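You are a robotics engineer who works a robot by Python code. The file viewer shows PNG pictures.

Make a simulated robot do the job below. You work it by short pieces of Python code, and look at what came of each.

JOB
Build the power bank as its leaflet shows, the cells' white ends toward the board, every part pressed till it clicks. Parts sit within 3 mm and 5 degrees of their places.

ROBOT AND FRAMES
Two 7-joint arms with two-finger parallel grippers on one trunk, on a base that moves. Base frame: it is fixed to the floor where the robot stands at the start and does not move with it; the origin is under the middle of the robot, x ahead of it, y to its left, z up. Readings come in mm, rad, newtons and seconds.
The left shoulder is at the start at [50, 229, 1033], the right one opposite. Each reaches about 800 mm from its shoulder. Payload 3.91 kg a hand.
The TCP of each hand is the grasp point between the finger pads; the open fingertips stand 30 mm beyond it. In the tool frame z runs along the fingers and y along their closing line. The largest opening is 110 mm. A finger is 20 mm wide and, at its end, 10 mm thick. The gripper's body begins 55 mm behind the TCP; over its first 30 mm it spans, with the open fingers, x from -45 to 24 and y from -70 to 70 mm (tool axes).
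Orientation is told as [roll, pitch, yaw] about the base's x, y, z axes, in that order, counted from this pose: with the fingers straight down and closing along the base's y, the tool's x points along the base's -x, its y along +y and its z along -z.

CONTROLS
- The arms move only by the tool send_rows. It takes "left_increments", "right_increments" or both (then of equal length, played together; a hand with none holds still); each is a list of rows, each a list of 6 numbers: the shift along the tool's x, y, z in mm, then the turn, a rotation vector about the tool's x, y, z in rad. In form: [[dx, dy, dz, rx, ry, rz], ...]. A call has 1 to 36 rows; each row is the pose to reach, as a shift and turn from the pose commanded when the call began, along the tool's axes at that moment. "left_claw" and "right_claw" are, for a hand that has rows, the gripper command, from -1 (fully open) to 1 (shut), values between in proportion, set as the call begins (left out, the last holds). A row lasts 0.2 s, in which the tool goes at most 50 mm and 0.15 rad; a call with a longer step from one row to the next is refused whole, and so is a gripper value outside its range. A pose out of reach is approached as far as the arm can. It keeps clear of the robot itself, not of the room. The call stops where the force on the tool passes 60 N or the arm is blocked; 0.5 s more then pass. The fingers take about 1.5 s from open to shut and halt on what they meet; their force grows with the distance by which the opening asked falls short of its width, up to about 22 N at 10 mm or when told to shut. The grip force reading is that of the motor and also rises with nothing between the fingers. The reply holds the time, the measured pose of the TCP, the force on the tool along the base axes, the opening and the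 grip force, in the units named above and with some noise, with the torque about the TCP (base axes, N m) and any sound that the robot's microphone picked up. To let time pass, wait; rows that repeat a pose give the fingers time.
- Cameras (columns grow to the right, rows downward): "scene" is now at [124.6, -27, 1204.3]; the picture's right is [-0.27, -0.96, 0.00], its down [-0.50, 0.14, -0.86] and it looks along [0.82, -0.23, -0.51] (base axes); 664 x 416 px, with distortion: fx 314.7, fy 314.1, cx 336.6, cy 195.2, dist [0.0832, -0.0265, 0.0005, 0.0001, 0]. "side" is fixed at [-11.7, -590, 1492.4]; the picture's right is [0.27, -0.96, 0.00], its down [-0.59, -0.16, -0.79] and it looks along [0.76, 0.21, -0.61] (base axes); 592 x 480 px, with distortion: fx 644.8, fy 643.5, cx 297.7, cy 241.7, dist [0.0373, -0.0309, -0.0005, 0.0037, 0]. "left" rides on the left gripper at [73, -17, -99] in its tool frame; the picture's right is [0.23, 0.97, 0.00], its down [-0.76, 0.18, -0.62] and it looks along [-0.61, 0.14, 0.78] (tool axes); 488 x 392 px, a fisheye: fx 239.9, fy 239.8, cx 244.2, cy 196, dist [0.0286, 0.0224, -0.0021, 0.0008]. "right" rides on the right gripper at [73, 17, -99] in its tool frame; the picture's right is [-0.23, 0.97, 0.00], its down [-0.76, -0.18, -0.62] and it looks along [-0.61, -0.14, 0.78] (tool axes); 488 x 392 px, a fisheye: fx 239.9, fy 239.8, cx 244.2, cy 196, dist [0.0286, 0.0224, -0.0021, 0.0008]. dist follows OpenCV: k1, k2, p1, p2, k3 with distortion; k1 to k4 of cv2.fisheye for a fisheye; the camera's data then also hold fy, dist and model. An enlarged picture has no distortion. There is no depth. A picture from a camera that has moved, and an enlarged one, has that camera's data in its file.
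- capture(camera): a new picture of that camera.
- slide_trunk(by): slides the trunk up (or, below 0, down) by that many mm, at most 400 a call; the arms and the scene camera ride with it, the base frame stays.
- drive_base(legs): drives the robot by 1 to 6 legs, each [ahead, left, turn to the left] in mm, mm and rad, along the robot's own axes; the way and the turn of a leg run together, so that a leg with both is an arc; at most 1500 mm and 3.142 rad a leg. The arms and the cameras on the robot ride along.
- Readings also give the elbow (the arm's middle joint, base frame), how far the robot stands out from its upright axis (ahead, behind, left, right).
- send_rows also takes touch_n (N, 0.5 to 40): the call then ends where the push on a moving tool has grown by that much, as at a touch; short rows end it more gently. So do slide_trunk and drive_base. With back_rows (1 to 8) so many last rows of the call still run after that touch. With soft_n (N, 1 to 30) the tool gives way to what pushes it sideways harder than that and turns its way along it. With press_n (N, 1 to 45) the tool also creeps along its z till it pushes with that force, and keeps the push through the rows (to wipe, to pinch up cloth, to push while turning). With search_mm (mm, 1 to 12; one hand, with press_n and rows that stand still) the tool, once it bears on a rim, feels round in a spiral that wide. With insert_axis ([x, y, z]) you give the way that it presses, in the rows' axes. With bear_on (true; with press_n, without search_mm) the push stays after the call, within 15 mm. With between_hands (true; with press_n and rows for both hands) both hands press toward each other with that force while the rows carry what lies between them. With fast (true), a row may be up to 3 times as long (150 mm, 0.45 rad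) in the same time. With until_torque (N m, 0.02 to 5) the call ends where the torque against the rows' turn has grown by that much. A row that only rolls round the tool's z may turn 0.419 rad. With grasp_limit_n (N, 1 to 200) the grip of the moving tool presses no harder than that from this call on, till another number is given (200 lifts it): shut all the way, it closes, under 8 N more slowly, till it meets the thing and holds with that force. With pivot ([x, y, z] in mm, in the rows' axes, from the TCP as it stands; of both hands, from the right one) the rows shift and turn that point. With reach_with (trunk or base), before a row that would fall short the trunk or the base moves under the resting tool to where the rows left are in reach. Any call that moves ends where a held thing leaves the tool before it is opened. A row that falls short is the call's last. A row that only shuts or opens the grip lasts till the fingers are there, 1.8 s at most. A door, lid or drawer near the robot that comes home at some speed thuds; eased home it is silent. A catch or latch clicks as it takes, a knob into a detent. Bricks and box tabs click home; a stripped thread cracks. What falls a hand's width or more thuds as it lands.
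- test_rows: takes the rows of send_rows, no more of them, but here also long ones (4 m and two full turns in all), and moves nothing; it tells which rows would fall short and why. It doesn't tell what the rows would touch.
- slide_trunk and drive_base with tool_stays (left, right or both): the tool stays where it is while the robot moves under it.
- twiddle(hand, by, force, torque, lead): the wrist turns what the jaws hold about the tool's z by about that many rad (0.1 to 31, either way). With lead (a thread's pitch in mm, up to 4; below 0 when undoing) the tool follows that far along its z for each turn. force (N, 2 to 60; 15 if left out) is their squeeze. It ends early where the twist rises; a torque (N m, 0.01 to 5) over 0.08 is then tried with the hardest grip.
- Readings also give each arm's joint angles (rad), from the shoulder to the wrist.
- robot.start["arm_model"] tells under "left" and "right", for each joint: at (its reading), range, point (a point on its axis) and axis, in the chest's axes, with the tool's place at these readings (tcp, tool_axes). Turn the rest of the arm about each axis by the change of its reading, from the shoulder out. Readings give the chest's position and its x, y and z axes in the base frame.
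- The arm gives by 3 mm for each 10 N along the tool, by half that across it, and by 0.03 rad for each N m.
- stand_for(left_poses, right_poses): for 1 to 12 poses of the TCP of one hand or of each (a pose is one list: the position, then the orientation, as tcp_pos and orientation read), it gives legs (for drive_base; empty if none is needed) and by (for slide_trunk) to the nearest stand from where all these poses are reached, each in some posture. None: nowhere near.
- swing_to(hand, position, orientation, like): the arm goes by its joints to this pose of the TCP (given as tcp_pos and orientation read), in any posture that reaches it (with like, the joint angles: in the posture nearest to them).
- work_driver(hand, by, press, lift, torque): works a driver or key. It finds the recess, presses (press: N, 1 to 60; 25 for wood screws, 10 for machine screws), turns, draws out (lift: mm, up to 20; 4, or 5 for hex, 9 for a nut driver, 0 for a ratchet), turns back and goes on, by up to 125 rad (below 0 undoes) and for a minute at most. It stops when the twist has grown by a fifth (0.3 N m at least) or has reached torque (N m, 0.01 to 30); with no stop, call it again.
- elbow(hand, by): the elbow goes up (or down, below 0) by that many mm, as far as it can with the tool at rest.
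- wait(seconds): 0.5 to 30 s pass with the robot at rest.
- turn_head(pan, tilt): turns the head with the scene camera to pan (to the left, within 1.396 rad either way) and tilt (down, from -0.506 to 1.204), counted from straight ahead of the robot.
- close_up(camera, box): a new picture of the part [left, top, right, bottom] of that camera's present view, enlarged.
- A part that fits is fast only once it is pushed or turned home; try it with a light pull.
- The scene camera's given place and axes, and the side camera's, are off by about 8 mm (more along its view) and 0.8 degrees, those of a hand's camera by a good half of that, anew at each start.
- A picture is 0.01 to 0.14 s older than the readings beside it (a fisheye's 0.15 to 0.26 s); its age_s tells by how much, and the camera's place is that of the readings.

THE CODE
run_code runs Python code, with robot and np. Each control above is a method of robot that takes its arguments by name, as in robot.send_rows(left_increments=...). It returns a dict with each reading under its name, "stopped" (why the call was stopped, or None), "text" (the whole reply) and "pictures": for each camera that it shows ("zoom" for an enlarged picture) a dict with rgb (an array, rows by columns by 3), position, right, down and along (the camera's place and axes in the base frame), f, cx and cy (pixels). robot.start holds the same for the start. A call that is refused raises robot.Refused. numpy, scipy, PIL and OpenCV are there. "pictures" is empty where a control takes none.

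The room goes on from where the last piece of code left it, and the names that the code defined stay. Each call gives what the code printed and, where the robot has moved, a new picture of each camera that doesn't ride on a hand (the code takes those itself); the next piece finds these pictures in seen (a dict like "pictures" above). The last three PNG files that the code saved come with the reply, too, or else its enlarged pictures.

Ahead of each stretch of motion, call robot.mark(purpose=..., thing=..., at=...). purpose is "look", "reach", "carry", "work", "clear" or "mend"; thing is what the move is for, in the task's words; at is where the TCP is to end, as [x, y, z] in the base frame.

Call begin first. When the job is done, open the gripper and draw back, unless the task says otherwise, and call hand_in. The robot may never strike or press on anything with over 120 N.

Request:
begin()

```text
The code runs in /workdir/runs/start0.
clock: 0.0
left_tcp_pos: [511.3, -56.1, 1003.0]
left_orientation: [0.0, -0.001, -0.002]
left_force: [-1.7, -0.4, 0.5]
left_moment: [0.04, -0.01, -0.02]
left_finger_gap: 110.0
left_finger_force: 0.0
left_joint angles: [1.845, -0.087, -1.457, 0.908, -1.405, 1.806, -2.112]
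left_elbow: [344.1, 181.7, 1116.9]
right_tcp_pos: [230.5, -345.9, 1095.8]
right_orientation: [0.001, 0.0, 0.001]
right_force: [1.0, 0.2, 0.8]
right_moment: [0.0, -0.01, 0.0]
right_finger_gap: 110.1
right_finger_force: 0.0
right_joint angles: [0.426, 1.976, 0.34, 2.126, -0.78, 1.96, -2.44]
right_elbow: [14.9, -510.2, 1158.8]
trunk travel left (down, up): [-253.0, 250.0]
robot x, y, heading: [-2.3, -0.8, -0.001]
stands out: [558.0, 295.0, 295.0, 584.0]
chest position: [0.9, -0.7, 1032.6]
chest axes: [[1.0, 0.0, 0.0], [0.0, 1.0, 0.0], [0.0, 0.0, 1.0]]
head pan, tilt: [-0.276, 0.541]
at 0 s; pictures: scene, side
```

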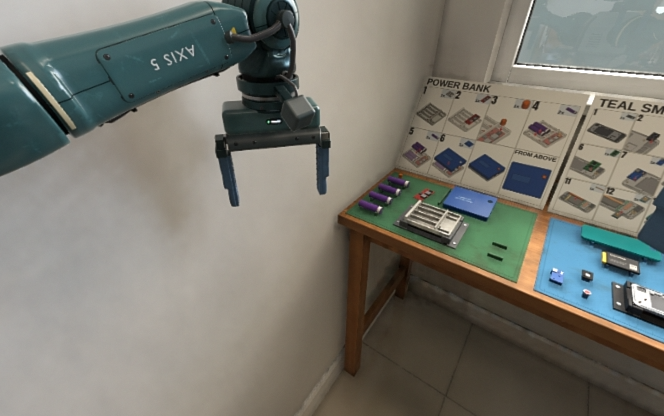

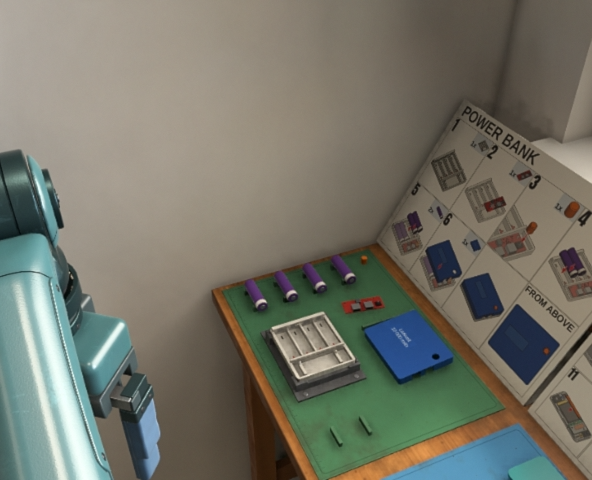

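```python
from PIL import Image
import cv2
def save(p,name):
    Image.fromarray(p['rgb']).save(name)
print(robot.start.keys())
r=robot.close_up(camera='scene',box=[390,70,590,220]); save(r['pictures']['zoom'],'a.png'); print(r['text'])
r=robot.close_up(camera='scene',box=[335,160,545,300]); save(r['pictures']['zoom'],'b.png')
r=robot.close_up(camera='side',box=[210,230,490,470]); save(r['pictures']['zoom'],'c.png')
print({k:v for k,v in r['pictures']['zoom'].items() if k!='rgb'})
print(robot.start['arm_model'])
```

```text
dict_keys(['stopped', 'text', 'clock', 'left_tcp_pos', 'left_orientation', 'left_force', 'left_moment', 'left_finger_gap', 'left_finger_force', 'left_joint angles', 'left_elbow', 'right_tcp_pos', 'right_orientation', 'right_force', 'right_moment', 'right_finger_gap', 'right_finger_force', 'right_joint angles', 'right_elbow', 'trunk travel left (down, up)', 'robot x, y, heading', 'stands out', 'chest position', 'chest axes', 'head pan, tilt', 'pictures', 'arm_model'])
2.79 times; it has an f, cx and cy of its own
{'position': array([ -11.7, -590. , 1492.4]), 'right': array([ 0.2669, -0.9637,  0.    ]), 'down': array([-0.5899, -0.1633, -0.7908]), 'along': array([ 0.7621,  0.211 , -0.6121]), 'f': 1297.9, 'cx': 191.9, 'cy': 23.5, 'age_s': 0.084}
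{'left': {'at': [1.84481, -0.08709, -1.45718, 0.90827, -1.40586, 1.80659, -2.11115], 'range': [[-1.15192, 2.96706], [-0.40143, 2.56563], [-2.56563, 2.56563], [0.03491, 2.51327], [-2.86234, 2.86234], [-2.00713, 2.00713], [-3.00197, 3.00197]], 'point': [[50.0, 164.6, 0.0], [50.0, 229.0, 0.0], [139.2, 220.9, 25.1], [345.0, 182.3, 85.3], [409.6, 113.0, 110.9], [511.6, -57.1, 158.5], [511.6, -57.1, 103.5]], 'axis': [[0.0, -1.0, 0.0], [-0.2705, 0.0, 0.9627], [-0.9591, 0.0869, -0.2695], [0.2593, -0.113, -0.9592], [-0.5002, 0.8339, -0.2335], [0.8576, 0.5144, 0.0], [0.0, -0.0001, 1.0]], 'slides': [False, False, False, False, False, False, False], 'tcp': [511.6, -57.1, -31.5], 'tool_axes': [[-1.0, 0.0001, 0.0], [0.0001, 1.0, 0.0001], [0.0, 0.0001, -1.0]]}, 'right': {'at': [0.42673, 1.97606, 0.34051, 2.12651, -0.77964, 1.96, -2.44067], 'range': [[-1.15192, 2.96706], [-0.40143, 2.56563], [-2.56563, 2.56563], [0.03491, 2.51327], [-2.86234, 2.86234], [-2.00713, 2.00713], [-3.00197, 3.00197]], 'point': [[50.0, -164.6, 0.0], [50.0, -229.0, 0.0], [34.8, -314.5, 33.4], [14.1, -511.3, 124.6], [86.9, -468.2, 174.2], [231.1, -346.5, 251.6], [231.1, -346.5, 196.6]], 'axis': [[0.0, -1.0, 0.0], [-0.9104, 0.0, -0.4138], [-0.1631, -0.919, 0.3589], [-0.6625, 0.3716, 0.6504], [0.7072, 0.5967, 0.3794], [-0.6449, 0.7643, 0.0], [0.0, -0.0001, -1.0]], 'slides': [False, False, False, False, False, False, False], 'tcp': [231.1, -346.5, 61.6], 'tool_axes': [[-1.0, 0.0001, 0.0], [0.0001, 1.0, -0.0001], [0.0, -0.0001, -1.0]]}}
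at 0 s; pictures: a.png, b.png, c.png
```

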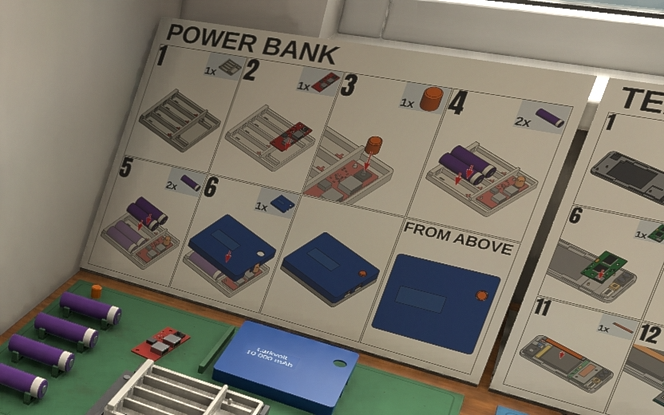

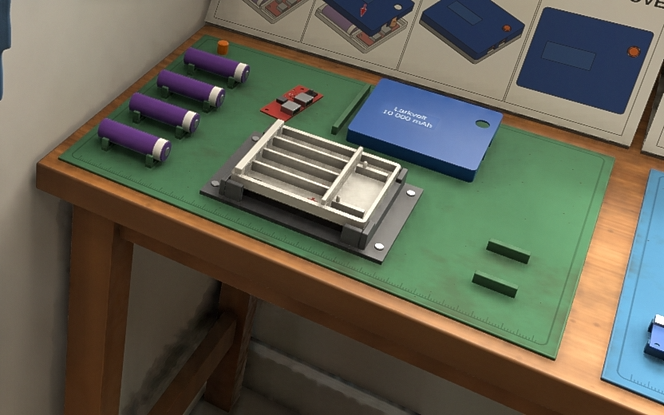

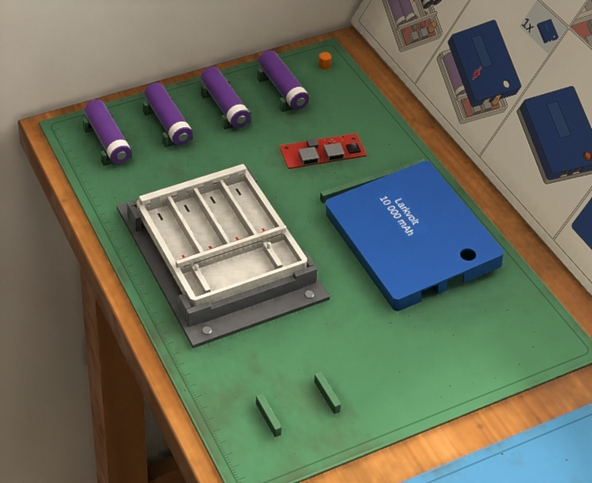

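```python
def cu(cam,box,name=None):
    r=robot.close_up(camera=cam,box=[int(round(b)) for b in box]); p=r['pictures']['zoom']
    if name: save(p,name)
    return p
a=cu('scene',[410,85,490,135]);b=cu('scene',[475,90,555,145]);c=cu('scene',[510,95,590,150]);d=cu('scene',[395,125,475,180]);e=cu('scene',[430,130,510,190]);f=cu('scene',[485,143,570,205])
print([x['rgb'].shape for x in (a,b,c,d,e,f)])
Image.fromarray(np.vstack([np.hstack([a['rgb'],b['rgb']]),np.hstack([c['rgb'],d['rgb']]),np.hstack([e['rgb'],f['rgb']])])).save('a.png')
a=cu('side',[420,120,520,230]);b=cu('side',[475,165,585,270]);c=cu('side',[385,180,495,300]);d=cu('side',[455,260,585,400])
Image.fromarray(np.vstack([np.hstack([a['rgb'],b['rgb']]),np.hstack([c['rgb'],d['rgb']])])).save('b.png')
a=cu('side',[255,300,375,405]);b=cu('side',[325,245,405,325]);c=cu('side',[355,295,465,390]);d=cu('side',[235,245,365,325])
Image.fromarray(np.vstack([np.hstack([a['rgb'],b['rgb']]),np.hstack([c['rgb'],d['rgb']])])).save('c.png')
```

```text
[(415, 664, 3), (415, 664, 3), (415, 664, 3), (415, 664, 3), (415, 664, 3), (415, 664, 3)]
at 0 s; pictures: a.png, b.png, c.png
```

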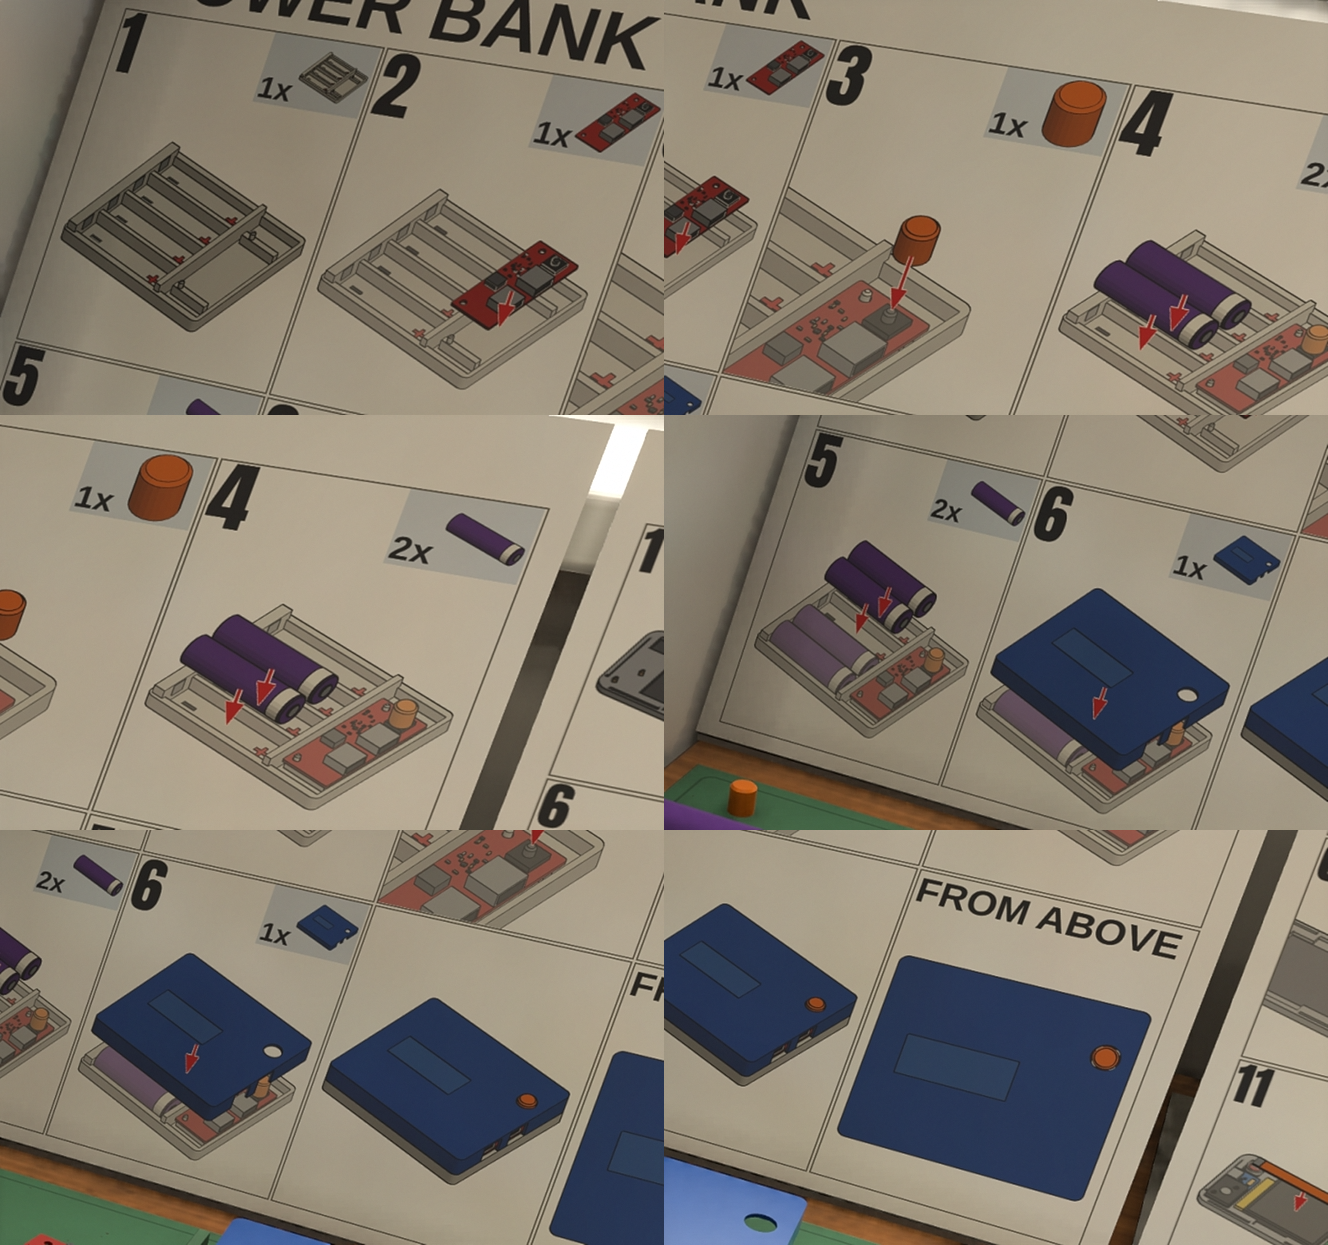

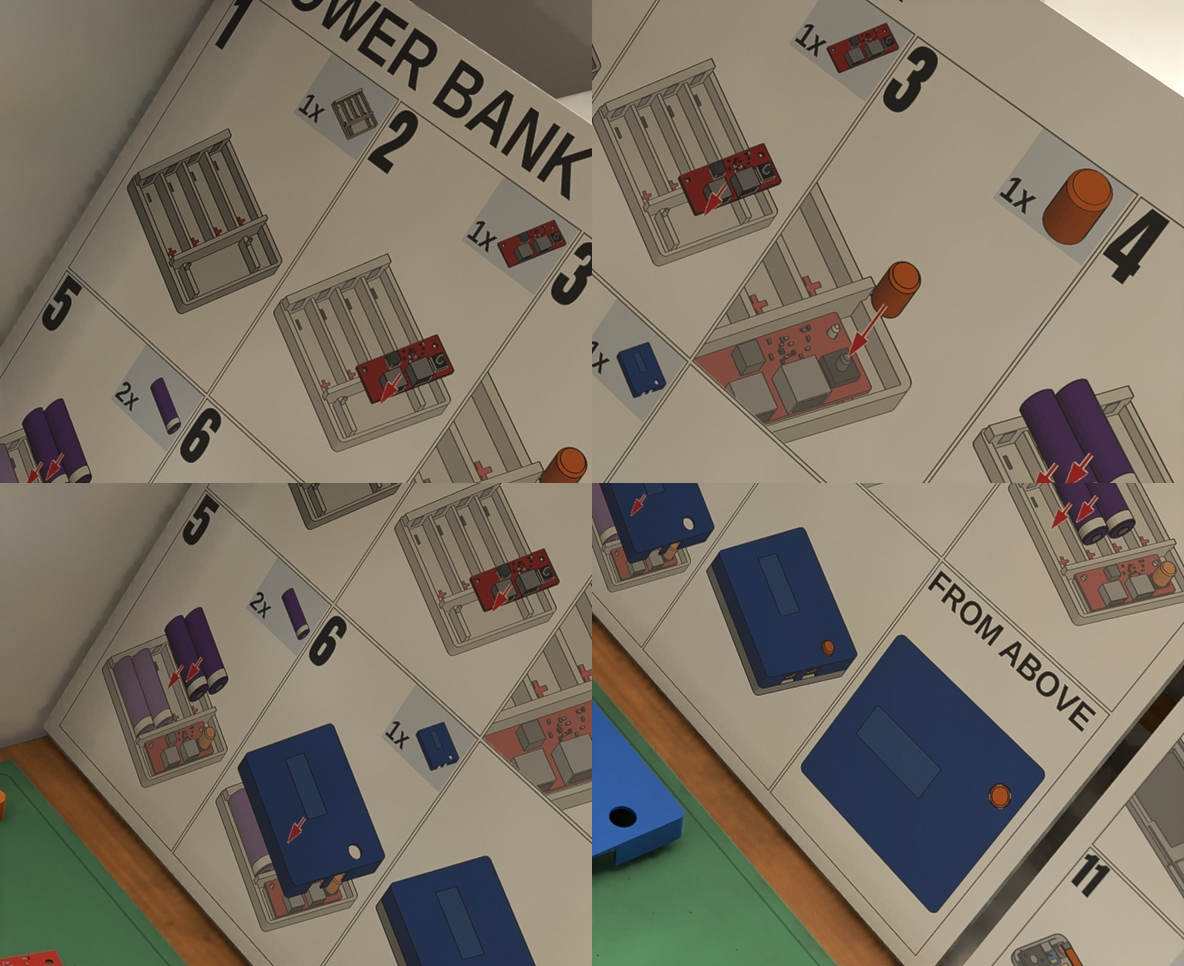

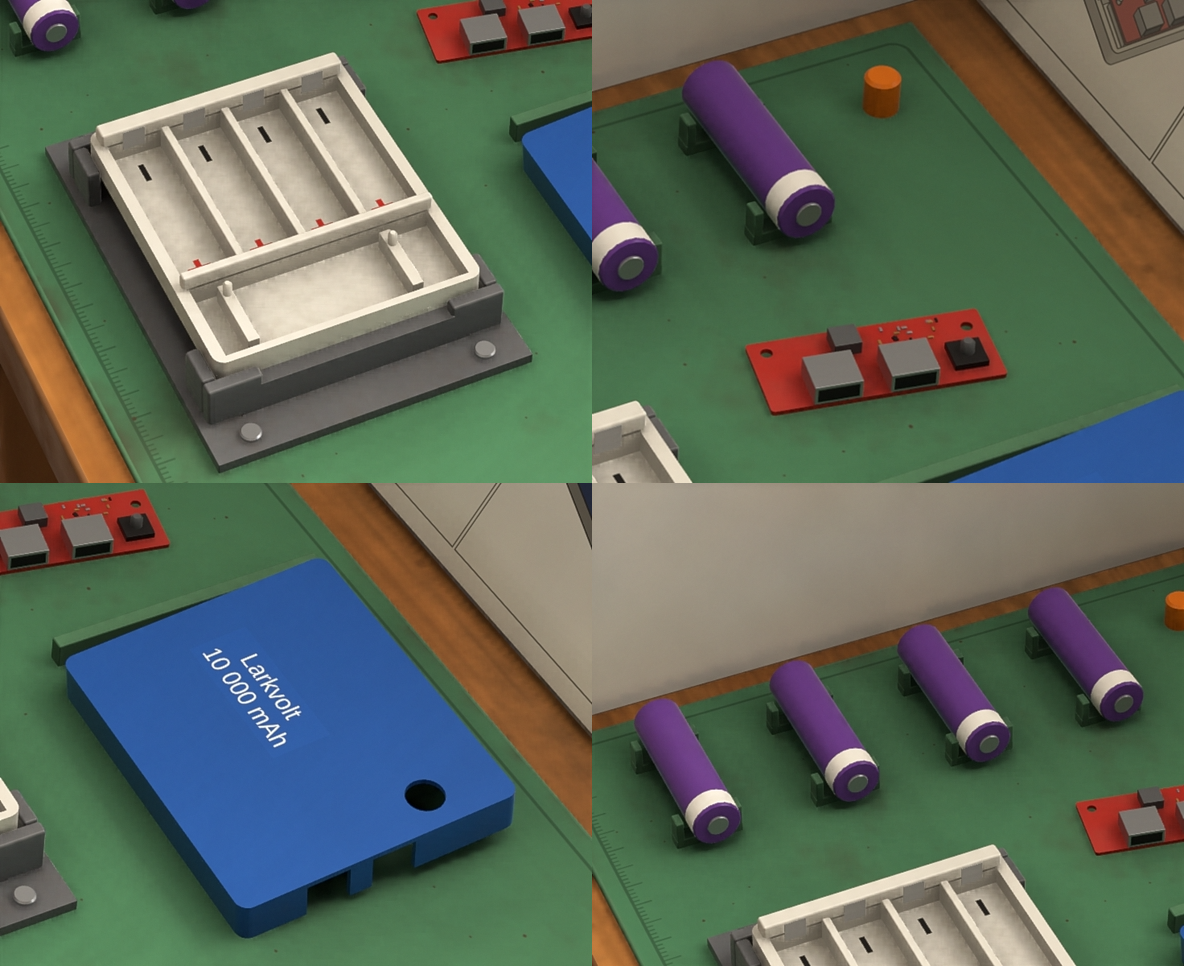

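```python
def ray(p,u,v):
    if 'dist' in p and p.get('dist') is not None:
        K=np.array([[p['f'],0,p['cx']],[0,p.get('fy',p['f']),p['cy']],[0,0,1.]])
        pt=np.array([[[u,v]]],float)
        if 'fish' in str(p.get('model','')):
            x,y=cv2.fisheye.undistortPoints(pt,K,np.array(p['dist'],float)).ravel()
        else:
            x,y=cv2.undistortPoints(pt,K,np.array(p['dist'],float)).ravel()
    else:
        x=(u-p['cx'])/p['f'];y=(v-p['cy'])/p['f']
    d=np.array(p['along'])+x*np.array(p['right'])+y*np.array(p['down'])
    return np.array(p['position'],float),d/np.linalg.norm(d)
def onz(p,u,v,z):
    o,d=ray(p,u,v); return o+d*(z-o[2])/d[2]
def tri(*obs):
    A=np.zeros((3,3));b=np.zeros(3);R=[]
    for p,u,v in obs:
        o,d=ray(p,u,v);M=np.eye(3)-np.outer(d,d);A+=M;b+=M@o;R.append((o,M))
    X=np.linalg.solve(A,b)
    return X,[round(float(np.linalg.norm(M@(X-o))),1) for o,M in R]
def proj(p,X):
    X=np.atleast_2d(np.array(X,float))-p['position']
    c=np.stack([X@p['right'],X@p['down'],X@p['along']],1)
    if p.get('dist') is not None:
        K=np.array([[p['f'],0,p['cx']],[0,p.get('fy',p['f']),p['cy']],[0,0,1.]])
        if 'fish' in str(p.get('model','')):
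            return cv2.fisheye.projectPoints(c[None],np.zeros(3),np.zeros(3),K,np.array(p['dist'],float))[0].reshape(-1,2)
        return cv2.projectPoints(c,np.zeros(3),np.zeros(3),K,np.array(p['dist'],float))[0].reshape(-1,2)
    return np.stack([p['cx']+p['f']*c[:,0]/c[:,2],p['cy']+p['f']*c[:,1]/c[:,2]],1)
np.set_printoptions(precision=3,suppress=True,linewidth=150)
S0=robot.start['pictures']['scene'];D0=robot.start['pictures']['side']
print({k:v for k,v in S0.items() if k!='rgb'})
sA=cu('scene',[335,160,545,300]); dA=cu('side',[210,230,490,470])
for n,a,b in [('tablecorner',(37,164),(19,120)),('matFL',(59,159),(40,123)),('matBL',(207,35),(334,37)),('button',(223,43),(325,55)),('screwF',(379,246),(207,330)),('screwB',(411,193),(310,294)),('lidhole',(483,125),(468,255)),('cell1',(163,154),(121,155)),('cell4',(244,75),(301,101))]:
    print(n,*tri((sA,*a),(dA,*b)))
for n,a in [('wallfloor1',(300,415)),('wallfloor2',(345,365)),('leg',(352,375)),('backleg',(402,297)),('backwall',(470,320)),('backwall2',(660,395))]:
    print(n,onz(S0,*a,0))
Image.fromarray(S0['rgb']).resize((1328,832),Image.LANCZOS).save('a.png')
for c in('left','right'):
    p=robot.capture(camera=c)['pictures'][c];Image.fromarray(p['rgb']).resize((976,784),Image.LANCZOS).save(c+'.png')
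```

```text
{'position': array([ 124.6,  -27. , 1204.3]), 'right': array([-0.273, -0.962,  0.   ]), 'down': array([-0.495,  0.141, -0.857]), 'along': array([ 0.825, -0.234, -0.515]), 'f': 314.7, 'cx': 336.6, 'cy': 195.2, 'fy': 314.1, 'dist': array([ 0.083, -0.026,  0.001,  0.   ,  0.   ]), 'model': 'radial', 'age_s': 0.04}
tablecorner [ 768.694 -216.156  734.199] [6.5, 6.5]
matFL [ 768.2   -236.095  736.005] [6.5, 6.5]
matBL [ 951.33  -461.564  738.508] [5.7, 5.7]
button [ 910.664 -460.103  748.675] [6.0, 6.0]
screwF [ 586.767 -436.065  737.948] [5.9, 5.9]
screwB [ 640.446 -501.825  737.225] [5.6, 5.6]
lidhole [ 696.826 -611.938  751.615] [4.9, 4.9]
cell1 [ 738.162 -320.561  745.841] [5.9, 5.9]
cell4 [ 844.952 -451.569  746.592] [6.2, 6.2]
wallfloor1 [697.003 -60.789   0.   ]
wallfloor2 [ 815.71  -256.897   -0.   ]
leg [ 772.82  -271.132    0.   ]
backleg [1055.366 -616.902    0.   ]
backwall [ 863.501 -848.116    0.   ]
backwall2 [  435.777 -1292.676     0.   ]
at 0 s; pictures: a.png, left.png, right.png
```

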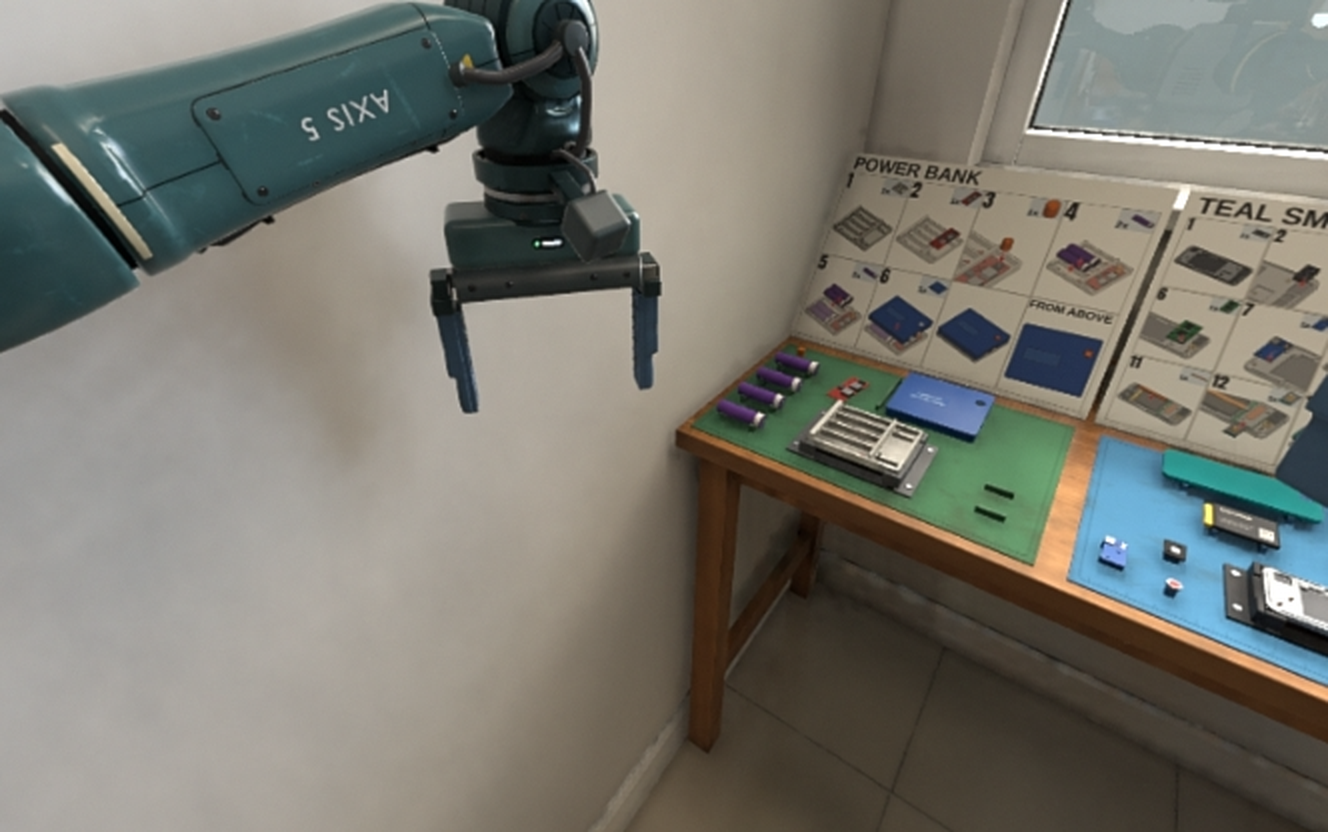

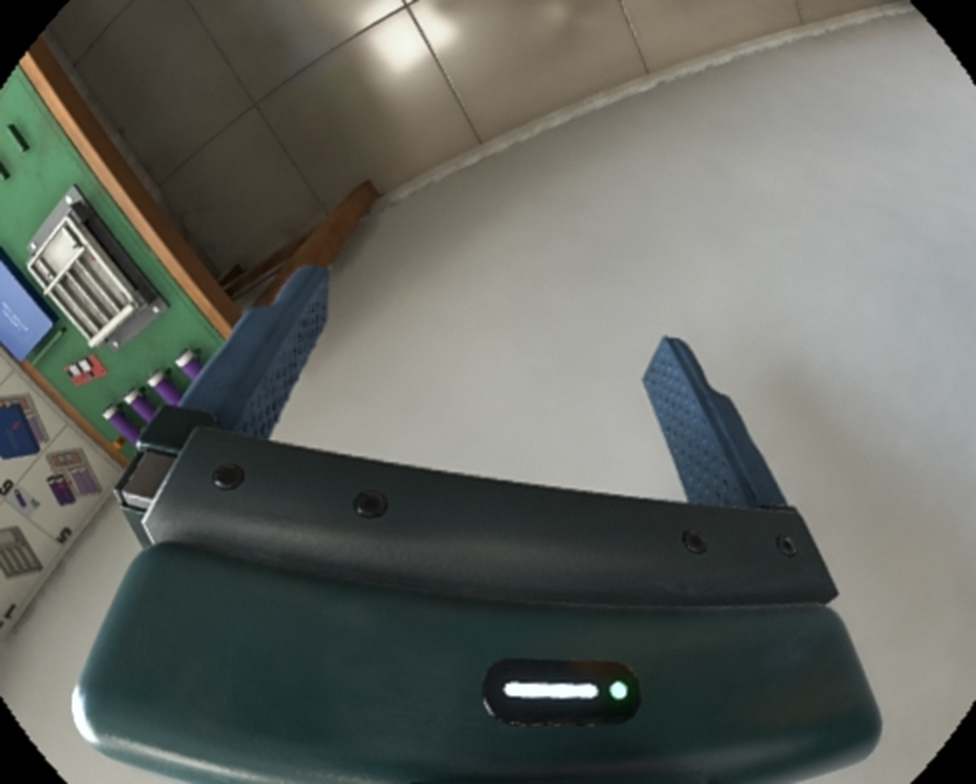

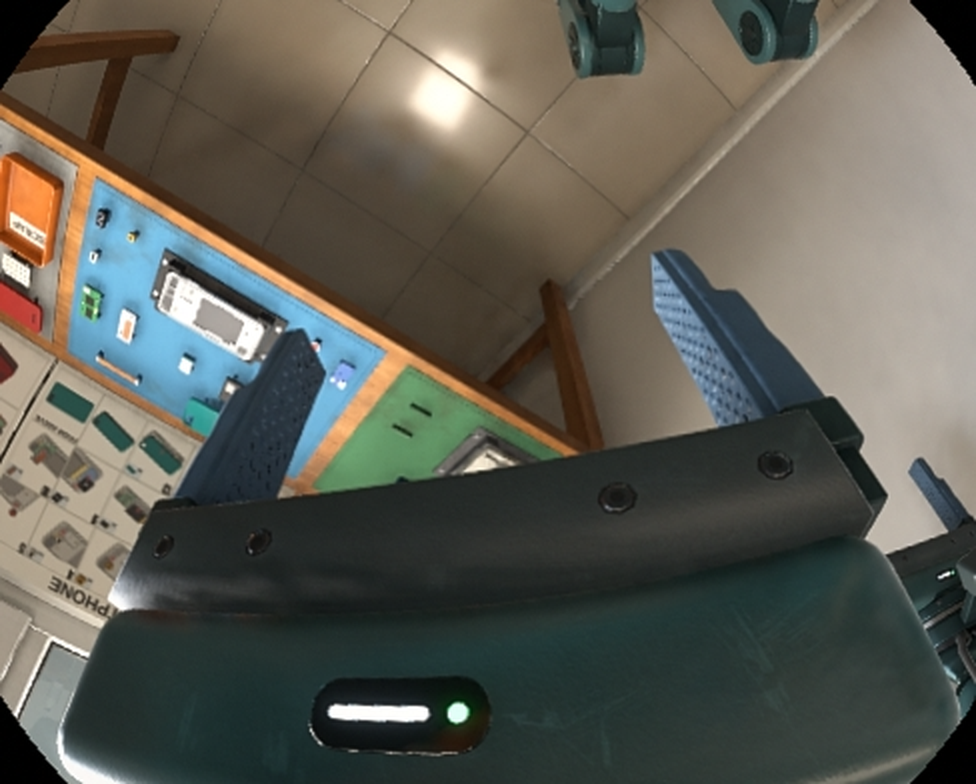

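```python
L0=robot.capture(camera='left')['pictures']['left'];R0=robot.capture(camera='right')['pictures']['right']
print({k:v for k,v in R0.items() if k!='rgb'})
TH=-0.888
def al(X):
    X=np.array(X,float);return np.array([X[0]*np.cos(TH)+X[1]*np.sin(TH),-X[0]*np.sin(TH)+X[1]*np.cos(TH),X[2]])
for n,p,uv in [('Lw1',L0,(385,195)),('Lw2',L0,(482,144)),('Lw3',L0,(648,74)),('Lw4',L0,(802,24)),('Rw1',R0,(628,218)),('Rw2',R0,(737,110)),('Rw3',R0,(850,3))]:
    X=onz(p,uv[0]/2-.25,uv[1]/2-.25,0);print(n,X,al(X))
for n,p,uv in [('edge',R0,(3,92)),('edge',R0,(300,272)),('edge',R0,(580,447)),('edge',L0,(45,42))]:
    X=onz(p,uv[0]/2-.25,uv[1]/2-.25,705);print(n,X,al(X))
a=cu('right',[250,0,450,170],'a.png');b=cu('left',[0,60,150,260],'b.png');c=cu('scene',[290,300,420,416],'c.png')
rA,lA,sB=a,b,c
```

```text
{'position': array([ 157.4, -329.1, 1193.4]), 'right': array([0.229, 0.974, 0.001]), 'down': array([ 0.76 , -0.18 ,  0.624]), 'along': array([ 0.608, -0.142, -0.781]), 'f': 239.9, 'cx': 244.2, 'cy': 196.0, 'fy': 239.8, 'dist': array([ 0.029,  0.022, -0.002,  0.001]), 'model': 'fisheye', 'age_s': 0.202}
Lw1 [ 776.625 -243.233    0.   ] [678.726 449.043   0.   ]
Lw2 [614.645 -48.699   0.   ] [425.6   446.121   0.   ]
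Lw3 [361.659 259.209   0.   ] [ 27.097 444.131   0.   ]
Lw4 [106.304 567.351   0.   ] [-373.083  440.451    0.   ]
Rw1 [603.237 -60.75    0.   ] [427.752 429.667   0.   ]
Rw2 [354.82  257.319   0.   ] [ 24.248 437.632   0.   ]
Rw3 [ 89.158 606.996   0.   ] [-414.659  452.164    0.   ]
edge [ -46.004 -879.329  705.   ] [ 653.167 -590.517  705.   ]
edge [ 315.056 -588.103  705.   ] [ 655.046 -126.648  705.   ]
edge [ 666.651 -311.735  705.   ] [662.481 320.501 705.   ]
edge [ 443.604 -482.57   705.   ] [654.282  39.668 705.   ]
at 0 s; pictures: a.png, b.png, c.png
```

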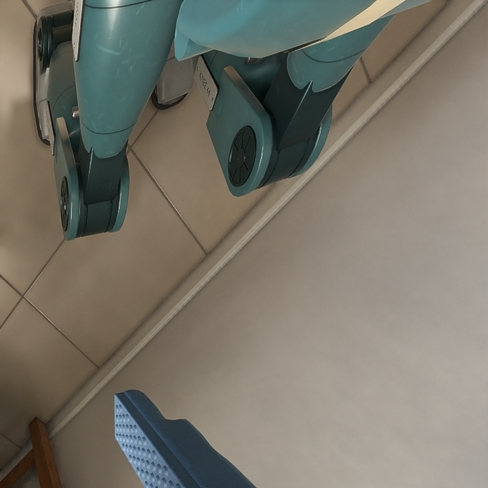

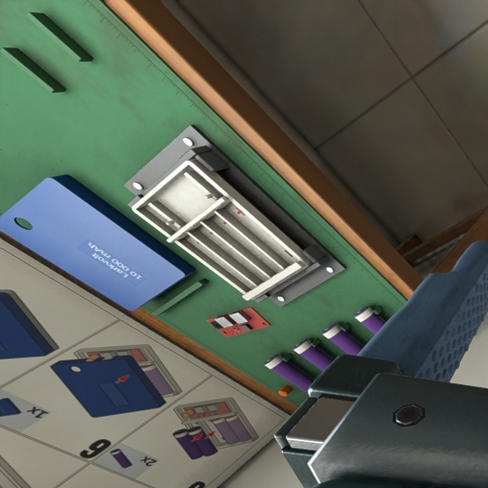

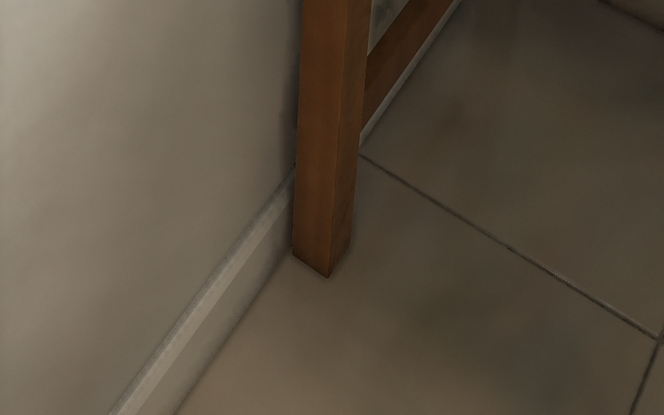

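```python
for n,uv in [('base1',(178,412)),('base2',(290,250)),('base3',(362,148)),('legL',(294,255)),('legF',(329,278)),('legR',(350,240))]:
    print(n,al(onz(sB,*uv,0)))
sC=cu('scene',[325,190,415,260],'a.png')
sD=cu('scene',[380,0,520,190],'b.png')
dB=cu('side',[340,0,592,270],'c.png')
```

```text
base1 [511.341 466.102   0.   ]
base2 [698.906 466.863   0.   ]
base3 [842.97  466.077   0.   ]
legL [696.888 460.501   0.   ]
legF [697.518 417.96    0.   ]
legR [743.953 421.303   0.   ]
at 0 s; pictures: a.png, b.png, c.png
```

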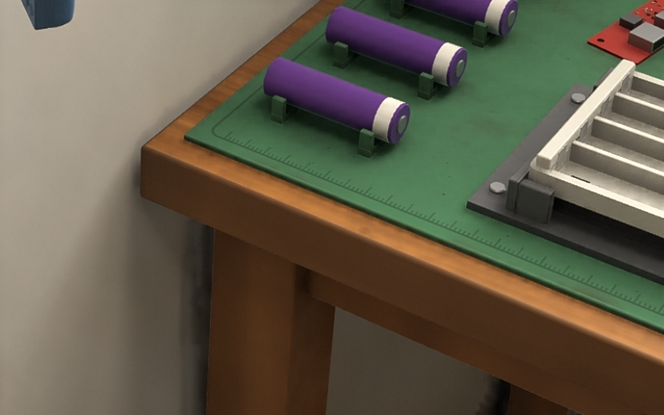

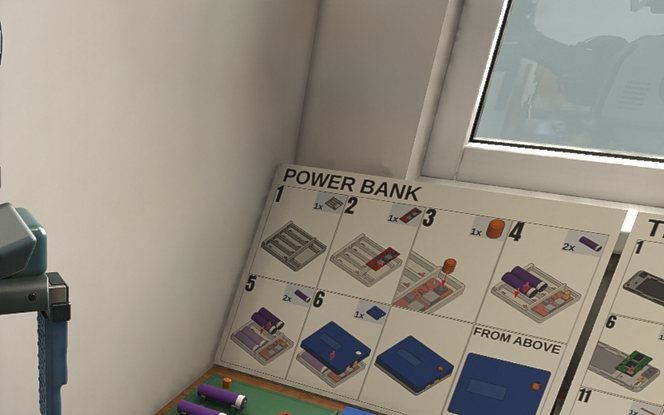

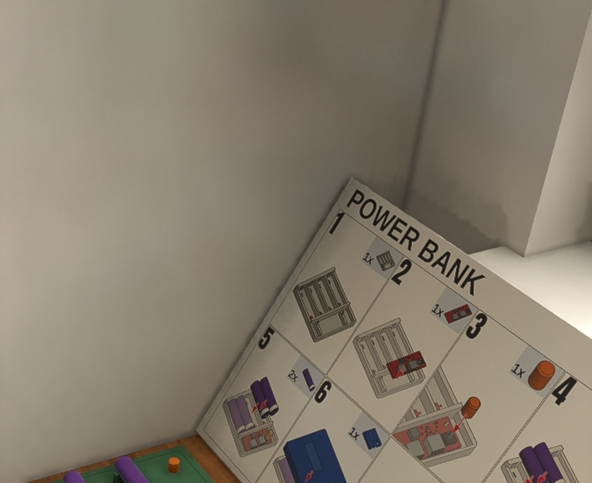

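```python
def vline(p1,uv1,p2,uv2):
    o1,d1=ray(p1,*uv1);o2,d2=ray(p2,*uv2)
    t=np.linalg.solve(np.array([d1[:2],-d2[:2]]).T,(o2-o1)[:2]);return o1+t[0]*d1,o2+t[1]*d2
for a,b in [((296,160),(406,203)),((319,20),(443,10))]:
    print([al(x) for x in vline(sD,a,dB,b)])
for n,a,b in [('leafTL',(278,163),(352,177)),('leafBL',(214,365),(197,432)),('button',(227,380),(174,461))]:
    X,e=tri((sD,*a),(dB,*b));print(n,al(X),e)
X,e=tri((sC,141,149),(dA,19,120));print(al(X),e)
# three view points
for n,a,b,c in [('screwF',(379,246),(207,330),(187,142)),('screwB',(411,193),(310,294),(137,186)),('lidhole',(483,125),(468,255),(23,223)),('button',(223,43),(325,55),(284,393))]:
    for obs in ([(sA,*a),(dA,*b)],[(sA,*a),(lA,*c)],[(lA,*c),(dA,*b)],[(sA,*a),(lA,*c),(dA,*b)]):
        X,e=tri(*obs);print(n,al(X),e)
```

```text
[array([1213.949,  464.987,  998.793]), array([1213.949,  464.987,  952.045])]
[array([1205.584,  458.725, 1184.432]), array([1205.584,  458.725, 1150.174])]
leafTL [1133.751  460.537 1002.917] [4.6, 4.6]
leafBL [984.314 460.276 737.836] [6.6, 6.6]
button [931.764 415.723 748.114] [6.5, 6.5]
[652.898 460.736 733.622] [6.5, 6.5]
screwF [708.533 180.079 737.948] [5.9, 5.9]
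screwF [696.731 181.742 752.179] [0.0, 0.0]
screwF [708.001 176.261 737.612] [3.1, 3.1]
screwF [707.795 178.889 739.953] [5.9, 1.4, 6.0]
screwB [793.42  180.232 737.225] [5.6, 5.6]
screwB [778.827 181.684 751.518] [0.3, 0.3]
screwB [792.534 176.472 737.193] [2.9, 2.9]
screwB [792.354 178.994 739.246] [5.7, 1.3, 5.7]
lidhole [914.422 154.494 751.615] [4.9, 4.9]
lidhole [899.223 156.232 763.697] [0.3, 0.3]
lidhole [913.15  151.157 752.237] [2.8, 2.8]
lidhole [913.115 153.404 753.64 ] [4.9, 1.4, 5.1]
button [931.55  416.195 748.675] [6.0, 6.0]
button [906.74  410.874 763.55 ] [3.3, 3.3]
button [933.263 416.731 742.262] [1.8, 1.8]
button [932.081 417.079 746.916] [6.8, 1.9, 5.3]
at 0 s; pictures: none, as the robot has not moved
```

```python
from scipy.spatial.transform import Rotation as Rot
from scipy.optimize import least_squares
AM=robot.start['arm_model']
def fk(hand,q):
    m=AM[hand];R=np.eye(3);t=np.zeros(3);pts=[]
    for i in range(7):
        p=np.array(m['point'][i]);ax=np.array(m['axis'][i]);ax=ax/np.linalg.norm(ax)
        pts.append(R@p+t)
        Ri=Rot.from_rotvec(ax*(q[i]-m['at'][i])).as_matrix()
        t=R@(p-Ri@p)+t;R=R@Ri
    return np.array(pts),R@np.array(m['tcp'])+t,R@np.array(m['tool_axes']).T
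print(fk('left',np.zeros(7)));print(fk('right',np.zeros(7)))
rB=cu('right',[260,0,420,60],'a.png')
for n,uv in [('Lfoot',(170,108)),('Lfoot2',(190,90)),('Rfoot',(45,145))]:
    print(n,onz(rA,*uv,0))
for z in (300,400,450,500):
    print(z,onz(rA,280,185,z),onz(rA,95,236,z))
def XY(a,l,z): return np.array([a*np.cos(TH)-l*np.sin(TH),a*np.sin(TH)+l*np.cos(TH),z])
poses=[list(XY(*p))+[0,0,0.683] for p in [(932,416,770),(714,403,770),(750,200,780),(750,260,900),(890,200,780)]]
r=robot.stand_for(right_poses=poses);print(r['text'])
r=robot.stand_for(left_poses=poses);print(r['text'])
```

```text
(array([[  50.   ,  164.6  ,    0.   ],
       [  50.   ,  229.   ,    0.   ],
       [  50.026,  228.991,  -93.018],
       [  69.961,  229.03 , -309.974],
       [  49.938,  229.012, -406.048],
       [  49.953,  229.066, -610.018],
       [  49.943,  229.074, -665.018]]), array([  49.929,  229.073, -800.018]), array([[-1., -0., -0.],
       [-0.,  1.,  0.],
       [ 0.,  0., -1.]]))
(array([[  50.   , -164.6  ,    0.   ],
       [  50.   , -229.   ,    0.   ],
       [  49.972, -229.014,  -93.042],
       [  69.955, -228.91 , -310.014],
       [  49.97 , -228.954, -406.026],
       [  49.915, -228.969, -609.975],
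       [  49.903, -228.967, -664.975]]), array([  49.884, -228.94 , -799.975]), array([[-1.,  0., -0.],
       [ 0.,  1.,  0.],
       [ 0.,  0., -1.]]))
Lfoot [ 40.788 129.408   0.   ]
Lfoot2 [ 22.405 171.589   0.   ]
Rfoot [  34.163 -163.858    0.   ]
300 [223.194 230.708 300.   ] [ 220.661 -121.78   300.   ]
400 [215.83  168.047 400.   ] [ 213.58  -144.986  400.   ]
450 [212.148 136.717 450.   ] [ 210.04  -156.589  450.   ]
500 [208.465 105.387 500.   ] [ 206.5   -168.191  500.   ]
legs: [[300.0, -225.0, 0.0], [0.0, 0.0, 0.262]]
by: 0.0
legs: [[375.0, -300.0, 0.0], [0.0, 0.0, -0.524]]
by: -100.0
at 0 s; pictures: scene, side, a.png
```

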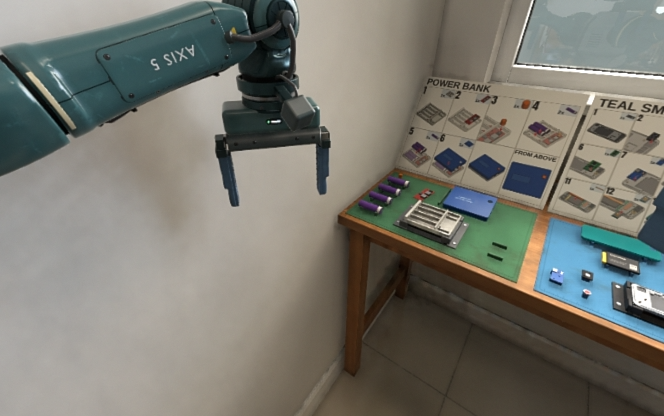

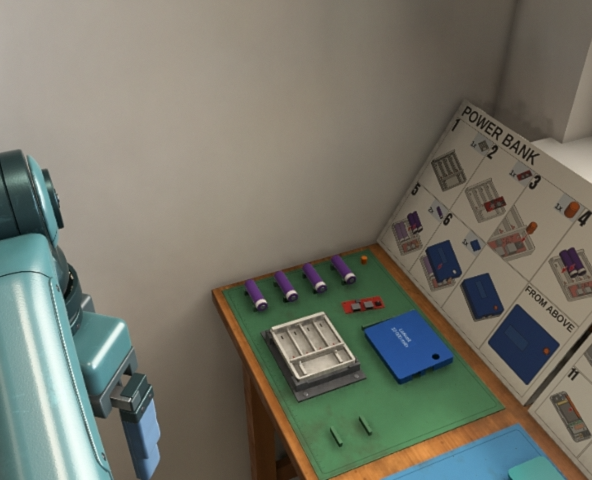

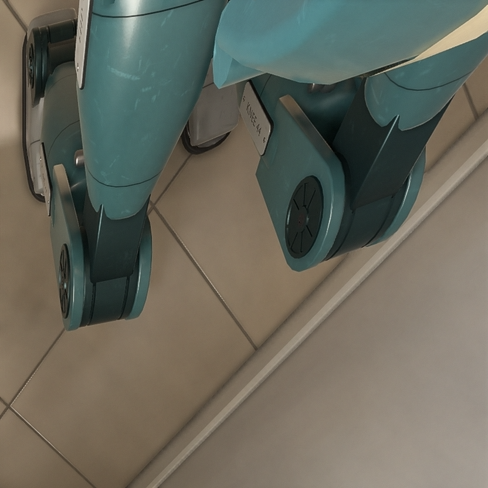

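```python
g1=cu('scene',[190,0,350,220],'a.png');g2=cu('side',[0,140,200,480],'b.png');g3=cu('scene',[205,125,340,212],'c.png')
tcp=np.array(robot.start['left_tcp_pos'])
print(proj(g3,[tcp+[0,55,-30],tcp+[0,-55,-30],tcp+[-10,55,-30],tcp+[10,55,-30],tcp+[-10,65,-30],tcp+[-10,65,0]]))
```

```text
[[179.727 370.95 ]
 [552.963 318.091]
 [180.574 389.233]
 [178.912 353.352]
 [143.722 394.555]
 [125.067 301.555]]
at 0 s; pictures: a.png, b.png, c.png
```

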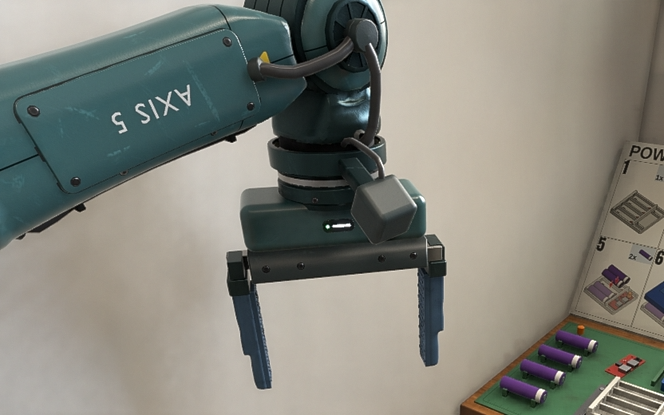

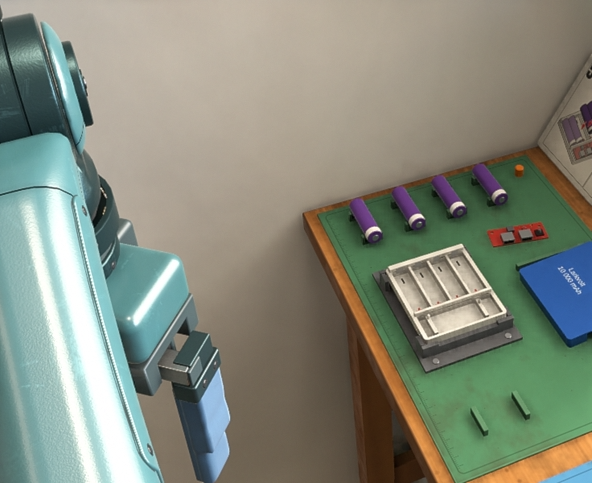

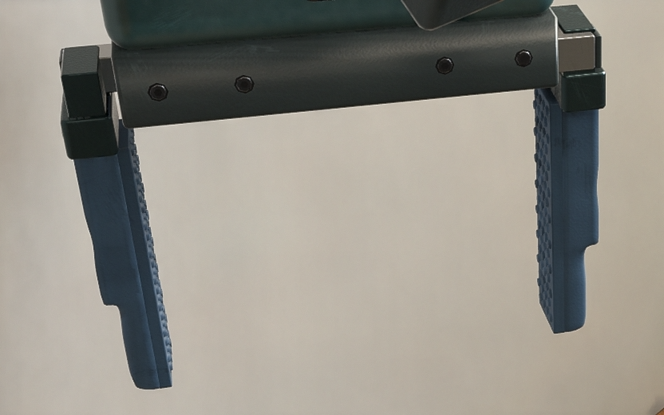

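```python
print(al(onz(R0,85,21,0)))
D=XY(423,-153,0)[:2]-np.array(robot.start['robot x, y, heading'][:2]);th=-1.1
c,s=np.cos(-th/2),np.sin(-th/2);leg=np.array([[c,-s],[s,c]])@D*(th/2)/np.sin(th/2)
print(D,leg)
end=XY(423,-153,1003)+Rot.from_euler('z',th).apply([513,-55,0])
robot.mark(purpose='reach',thing='board',at=[float(x) for x in end])
r=robot.drive_base(legs=[[float(leg[0]),float(leg[1]),th]]);print(r['text'])
x,y,h=r['robot x, y, heading'];print(al([x,y,0]))
t=XY(800,290,0);pan=np.arctan2(t[1]-y,t[0]-x)-h
r=robot.turn_head(pan=float(pan),tilt=0.78);print(r['text'])
last=r
```

```text
[ 713.562 -794.882    0.   ]
[ 150.499 -423.906] [ 368.157 -297.5  ]
clock: 3.5
left_tcp_pos: [345.3, -906.8, 1001.2]
left_orientation: [0.0, -0.001, -1.082]
left_force: [0.7, -0.5, 0.5]
left_moment: [-0.01, 0.03, 0.0]
left_finger_gap: 110.0
left_finger_force: 0.1
left_joint angles: [1.845, -0.087, -1.457, 0.908, -1.405, 1.806, -2.112]
left_elbow: [477.7, -647.8, 1121.0]
right_tcp_pos: [-43.2, -794.7, 1095.3]
right_orientation: [0.0, 0.001, -1.083]
right_force: [0.7, -0.1, -0.6]
right_moment: [0.0, 0.02, -0.02]
right_finger_gap: 110.1
right_finger_force: 0.1
right_joint angles: [0.426, 1.976, 0.34, 2.126, -0.78, 1.96, -2.44]
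right_elbow: [-287.2, -681.6, 1155.3]
trunk travel left (down, up): [-253.0, 250.0]
robot x, y, heading: [153.7, -427.8, -1.077]
stands out: [558.0, 295.0, 295.0, 585.0]
chest position: [155.2, -427.3, 1033.5]
chest axes: [[0.4693, -0.883, -0.0001], [0.883, 0.4693, 0.0001], [-0.0001, -0.0001, 1.0]]
head pan, tilt: [-0.276, 0.541]
cut short: leg 1
[ 428.871 -150.685    0.   ]
clock: 5.4
left_tcp_pos: [345.2, -907.1, 1001.2]
left_orientation: [0.0, -0.001, -1.082]
left_force: [0.3, -0.3, 0.0]
left_moment: [-0.04, 0.0, -0.02]
left_finger_gap: 110.0
left_finger_force: 0.0
left_joint angles: [1.845, -0.087, -1.457, 0.908, -1.405, 1.806, -2.112]
left_elbow: [477.7, -647.8, 1121.0]
right_tcp_pos: [-43.2, -794.9, 1095.3]
right_orientation: [0.0, 0.001, -1.083]
right_force: [0.1, -0.8, 0.0]
right_moment: [0.0, 0.04, 0.03]
right_finger_gap: 110.1
right_finger_force: 0.1
right_joint angles: [0.426, 1.976, 0.34, 2.126, -0.78, 1.96, -2.44]
right_elbow: [-287.2, -681.6, 1155.3]
trunk travel left (down, up): [-253.0, 250.0]
robot x, y, heading: [153.7, -428.2, -1.077]
stands out: [558.0, 295.0, 295.0, 584.0]
chest position: [155.3, -427.6, 1033.5]
chest axes: [[0.4691, -0.8831, 0.0], [0.8831, 0.4691, 0.0], [0.0, 0.0, 1.0]]
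head pan, tilt: [1.059, 0.778]
at 5 s; pictures: scene, side
```

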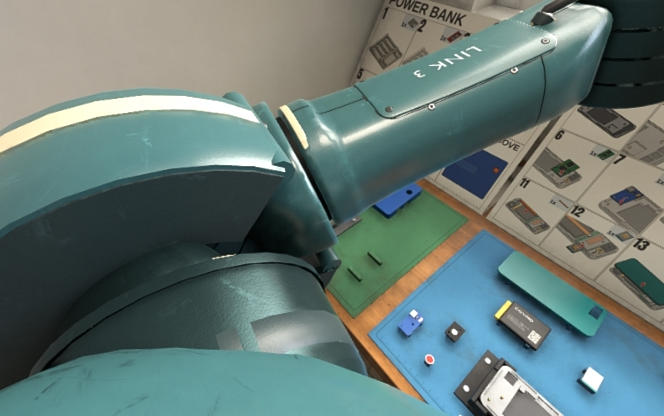

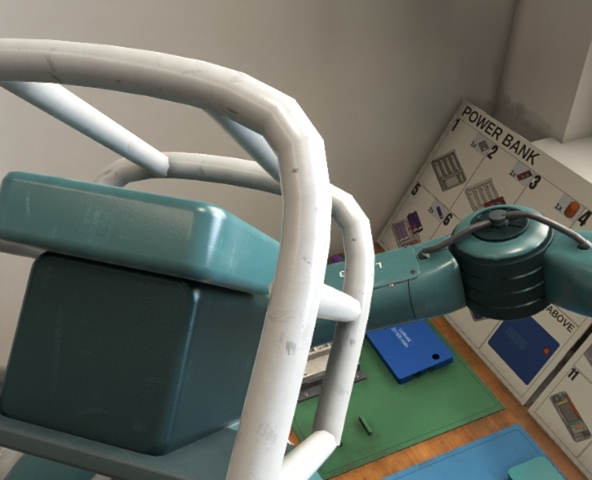

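```python
S1=seen['scene'];print({k:v for k,v in S1.items() if k!='rgb'},al(S1['position']))
print(proj(S1,[XY(708,180,738),XY(793,180,738),XY(708,310,738),XY(714,403,746),XY(932,416,740),XY(855,310,740)]))
def Rtool(ori):
    return Rot.from_euler('xyz',ori).as_matrix()@np.diag([-1.,1,-1])
print(al(last['left_tcp_pos']),al(last['left_elbow']))
for c in('left','right'):
    p=robot.capture(camera=c)['pictures'][c];Image.fromarray(p['rgb']).resize((976,784),Image.LANCZOS).save(c+'.png')
# part positions from first pictures
P={}
for n,a,b in [('b_NL',(261,110),(279,145)),('b_NR',(285,121),(289,168)),('b_FR',(324,95),(367,156)),('b_FL',(301,86),(356,133)),('lidNL',(347,128),(326,200)),('lidFL',(383,78),(424,161)),('lidFR',(504,116),(504,254)),('lidNR',(477,171),(396,301)),('pegF',(366,163),(266,243)),('wallN',(238,170),(141,194)),('wallF',(279,122),(243,167))]:
    X,e=tri((sA,*a),(dA,*b));P[n]=X;print(n,al(X),e)
```

```text
{'position': array([ 258. , -455.7, 1181.8]), 'right': array([-0.023, -1.   ,  0.   ]), 'down': array([-0.702,  0.016, -0.712]), 'along': array([ 0.712, -0.017, -0.703]), 'f': 314.7, 'cx': 336.6, 'cy': 195.2, 'fy': 314.1, 'dist': array([ 0.083, -0.026,  0.001,  0.   ,  0.   ]), 'model': 'radial', 'age_s': 0.048} [ 516.326  -87.371 1181.8  ]
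[[320.621 244.603]
 [356.584 220.372]
 [279.201 203.407]
 [256.559 175.15 ]
 [332.419 136.618]
 [336.557 171.058]]
[ 921.548 -304.538 1001.2  ] [ 803.983  -38.134 1121.   ]
b_NL [844.648 335.092 738.254] [5.6, 5.6]
b_NR [841.069 309.142 736.43 ] [6.3, 6.3]
b_FR [908.347 296.155 736.311] [6.6, 6.6]
b_FL [912.179 321.942 737.619] [5.2, 5.2]
lidNL [845.863 254.086 746.978] [5.6, 5.6]
lidFL [934.015 251.319 758.861] [5.8, 5.8]
lidFR [938.462 142.452 753.67 ] [4.5, 4.5]
lidNR [844.467 142.018 745.934] [5.3, 5.3]
pegF [773.243 216.606 764.951] [5.1, 5.1]
wallN [704.797 299.548 765.734] [3.4, 3.4]
wallF [793.205 299.544 763.887] [5.7, 5.7]
at 5 s; pictures: left.png, right.png
```

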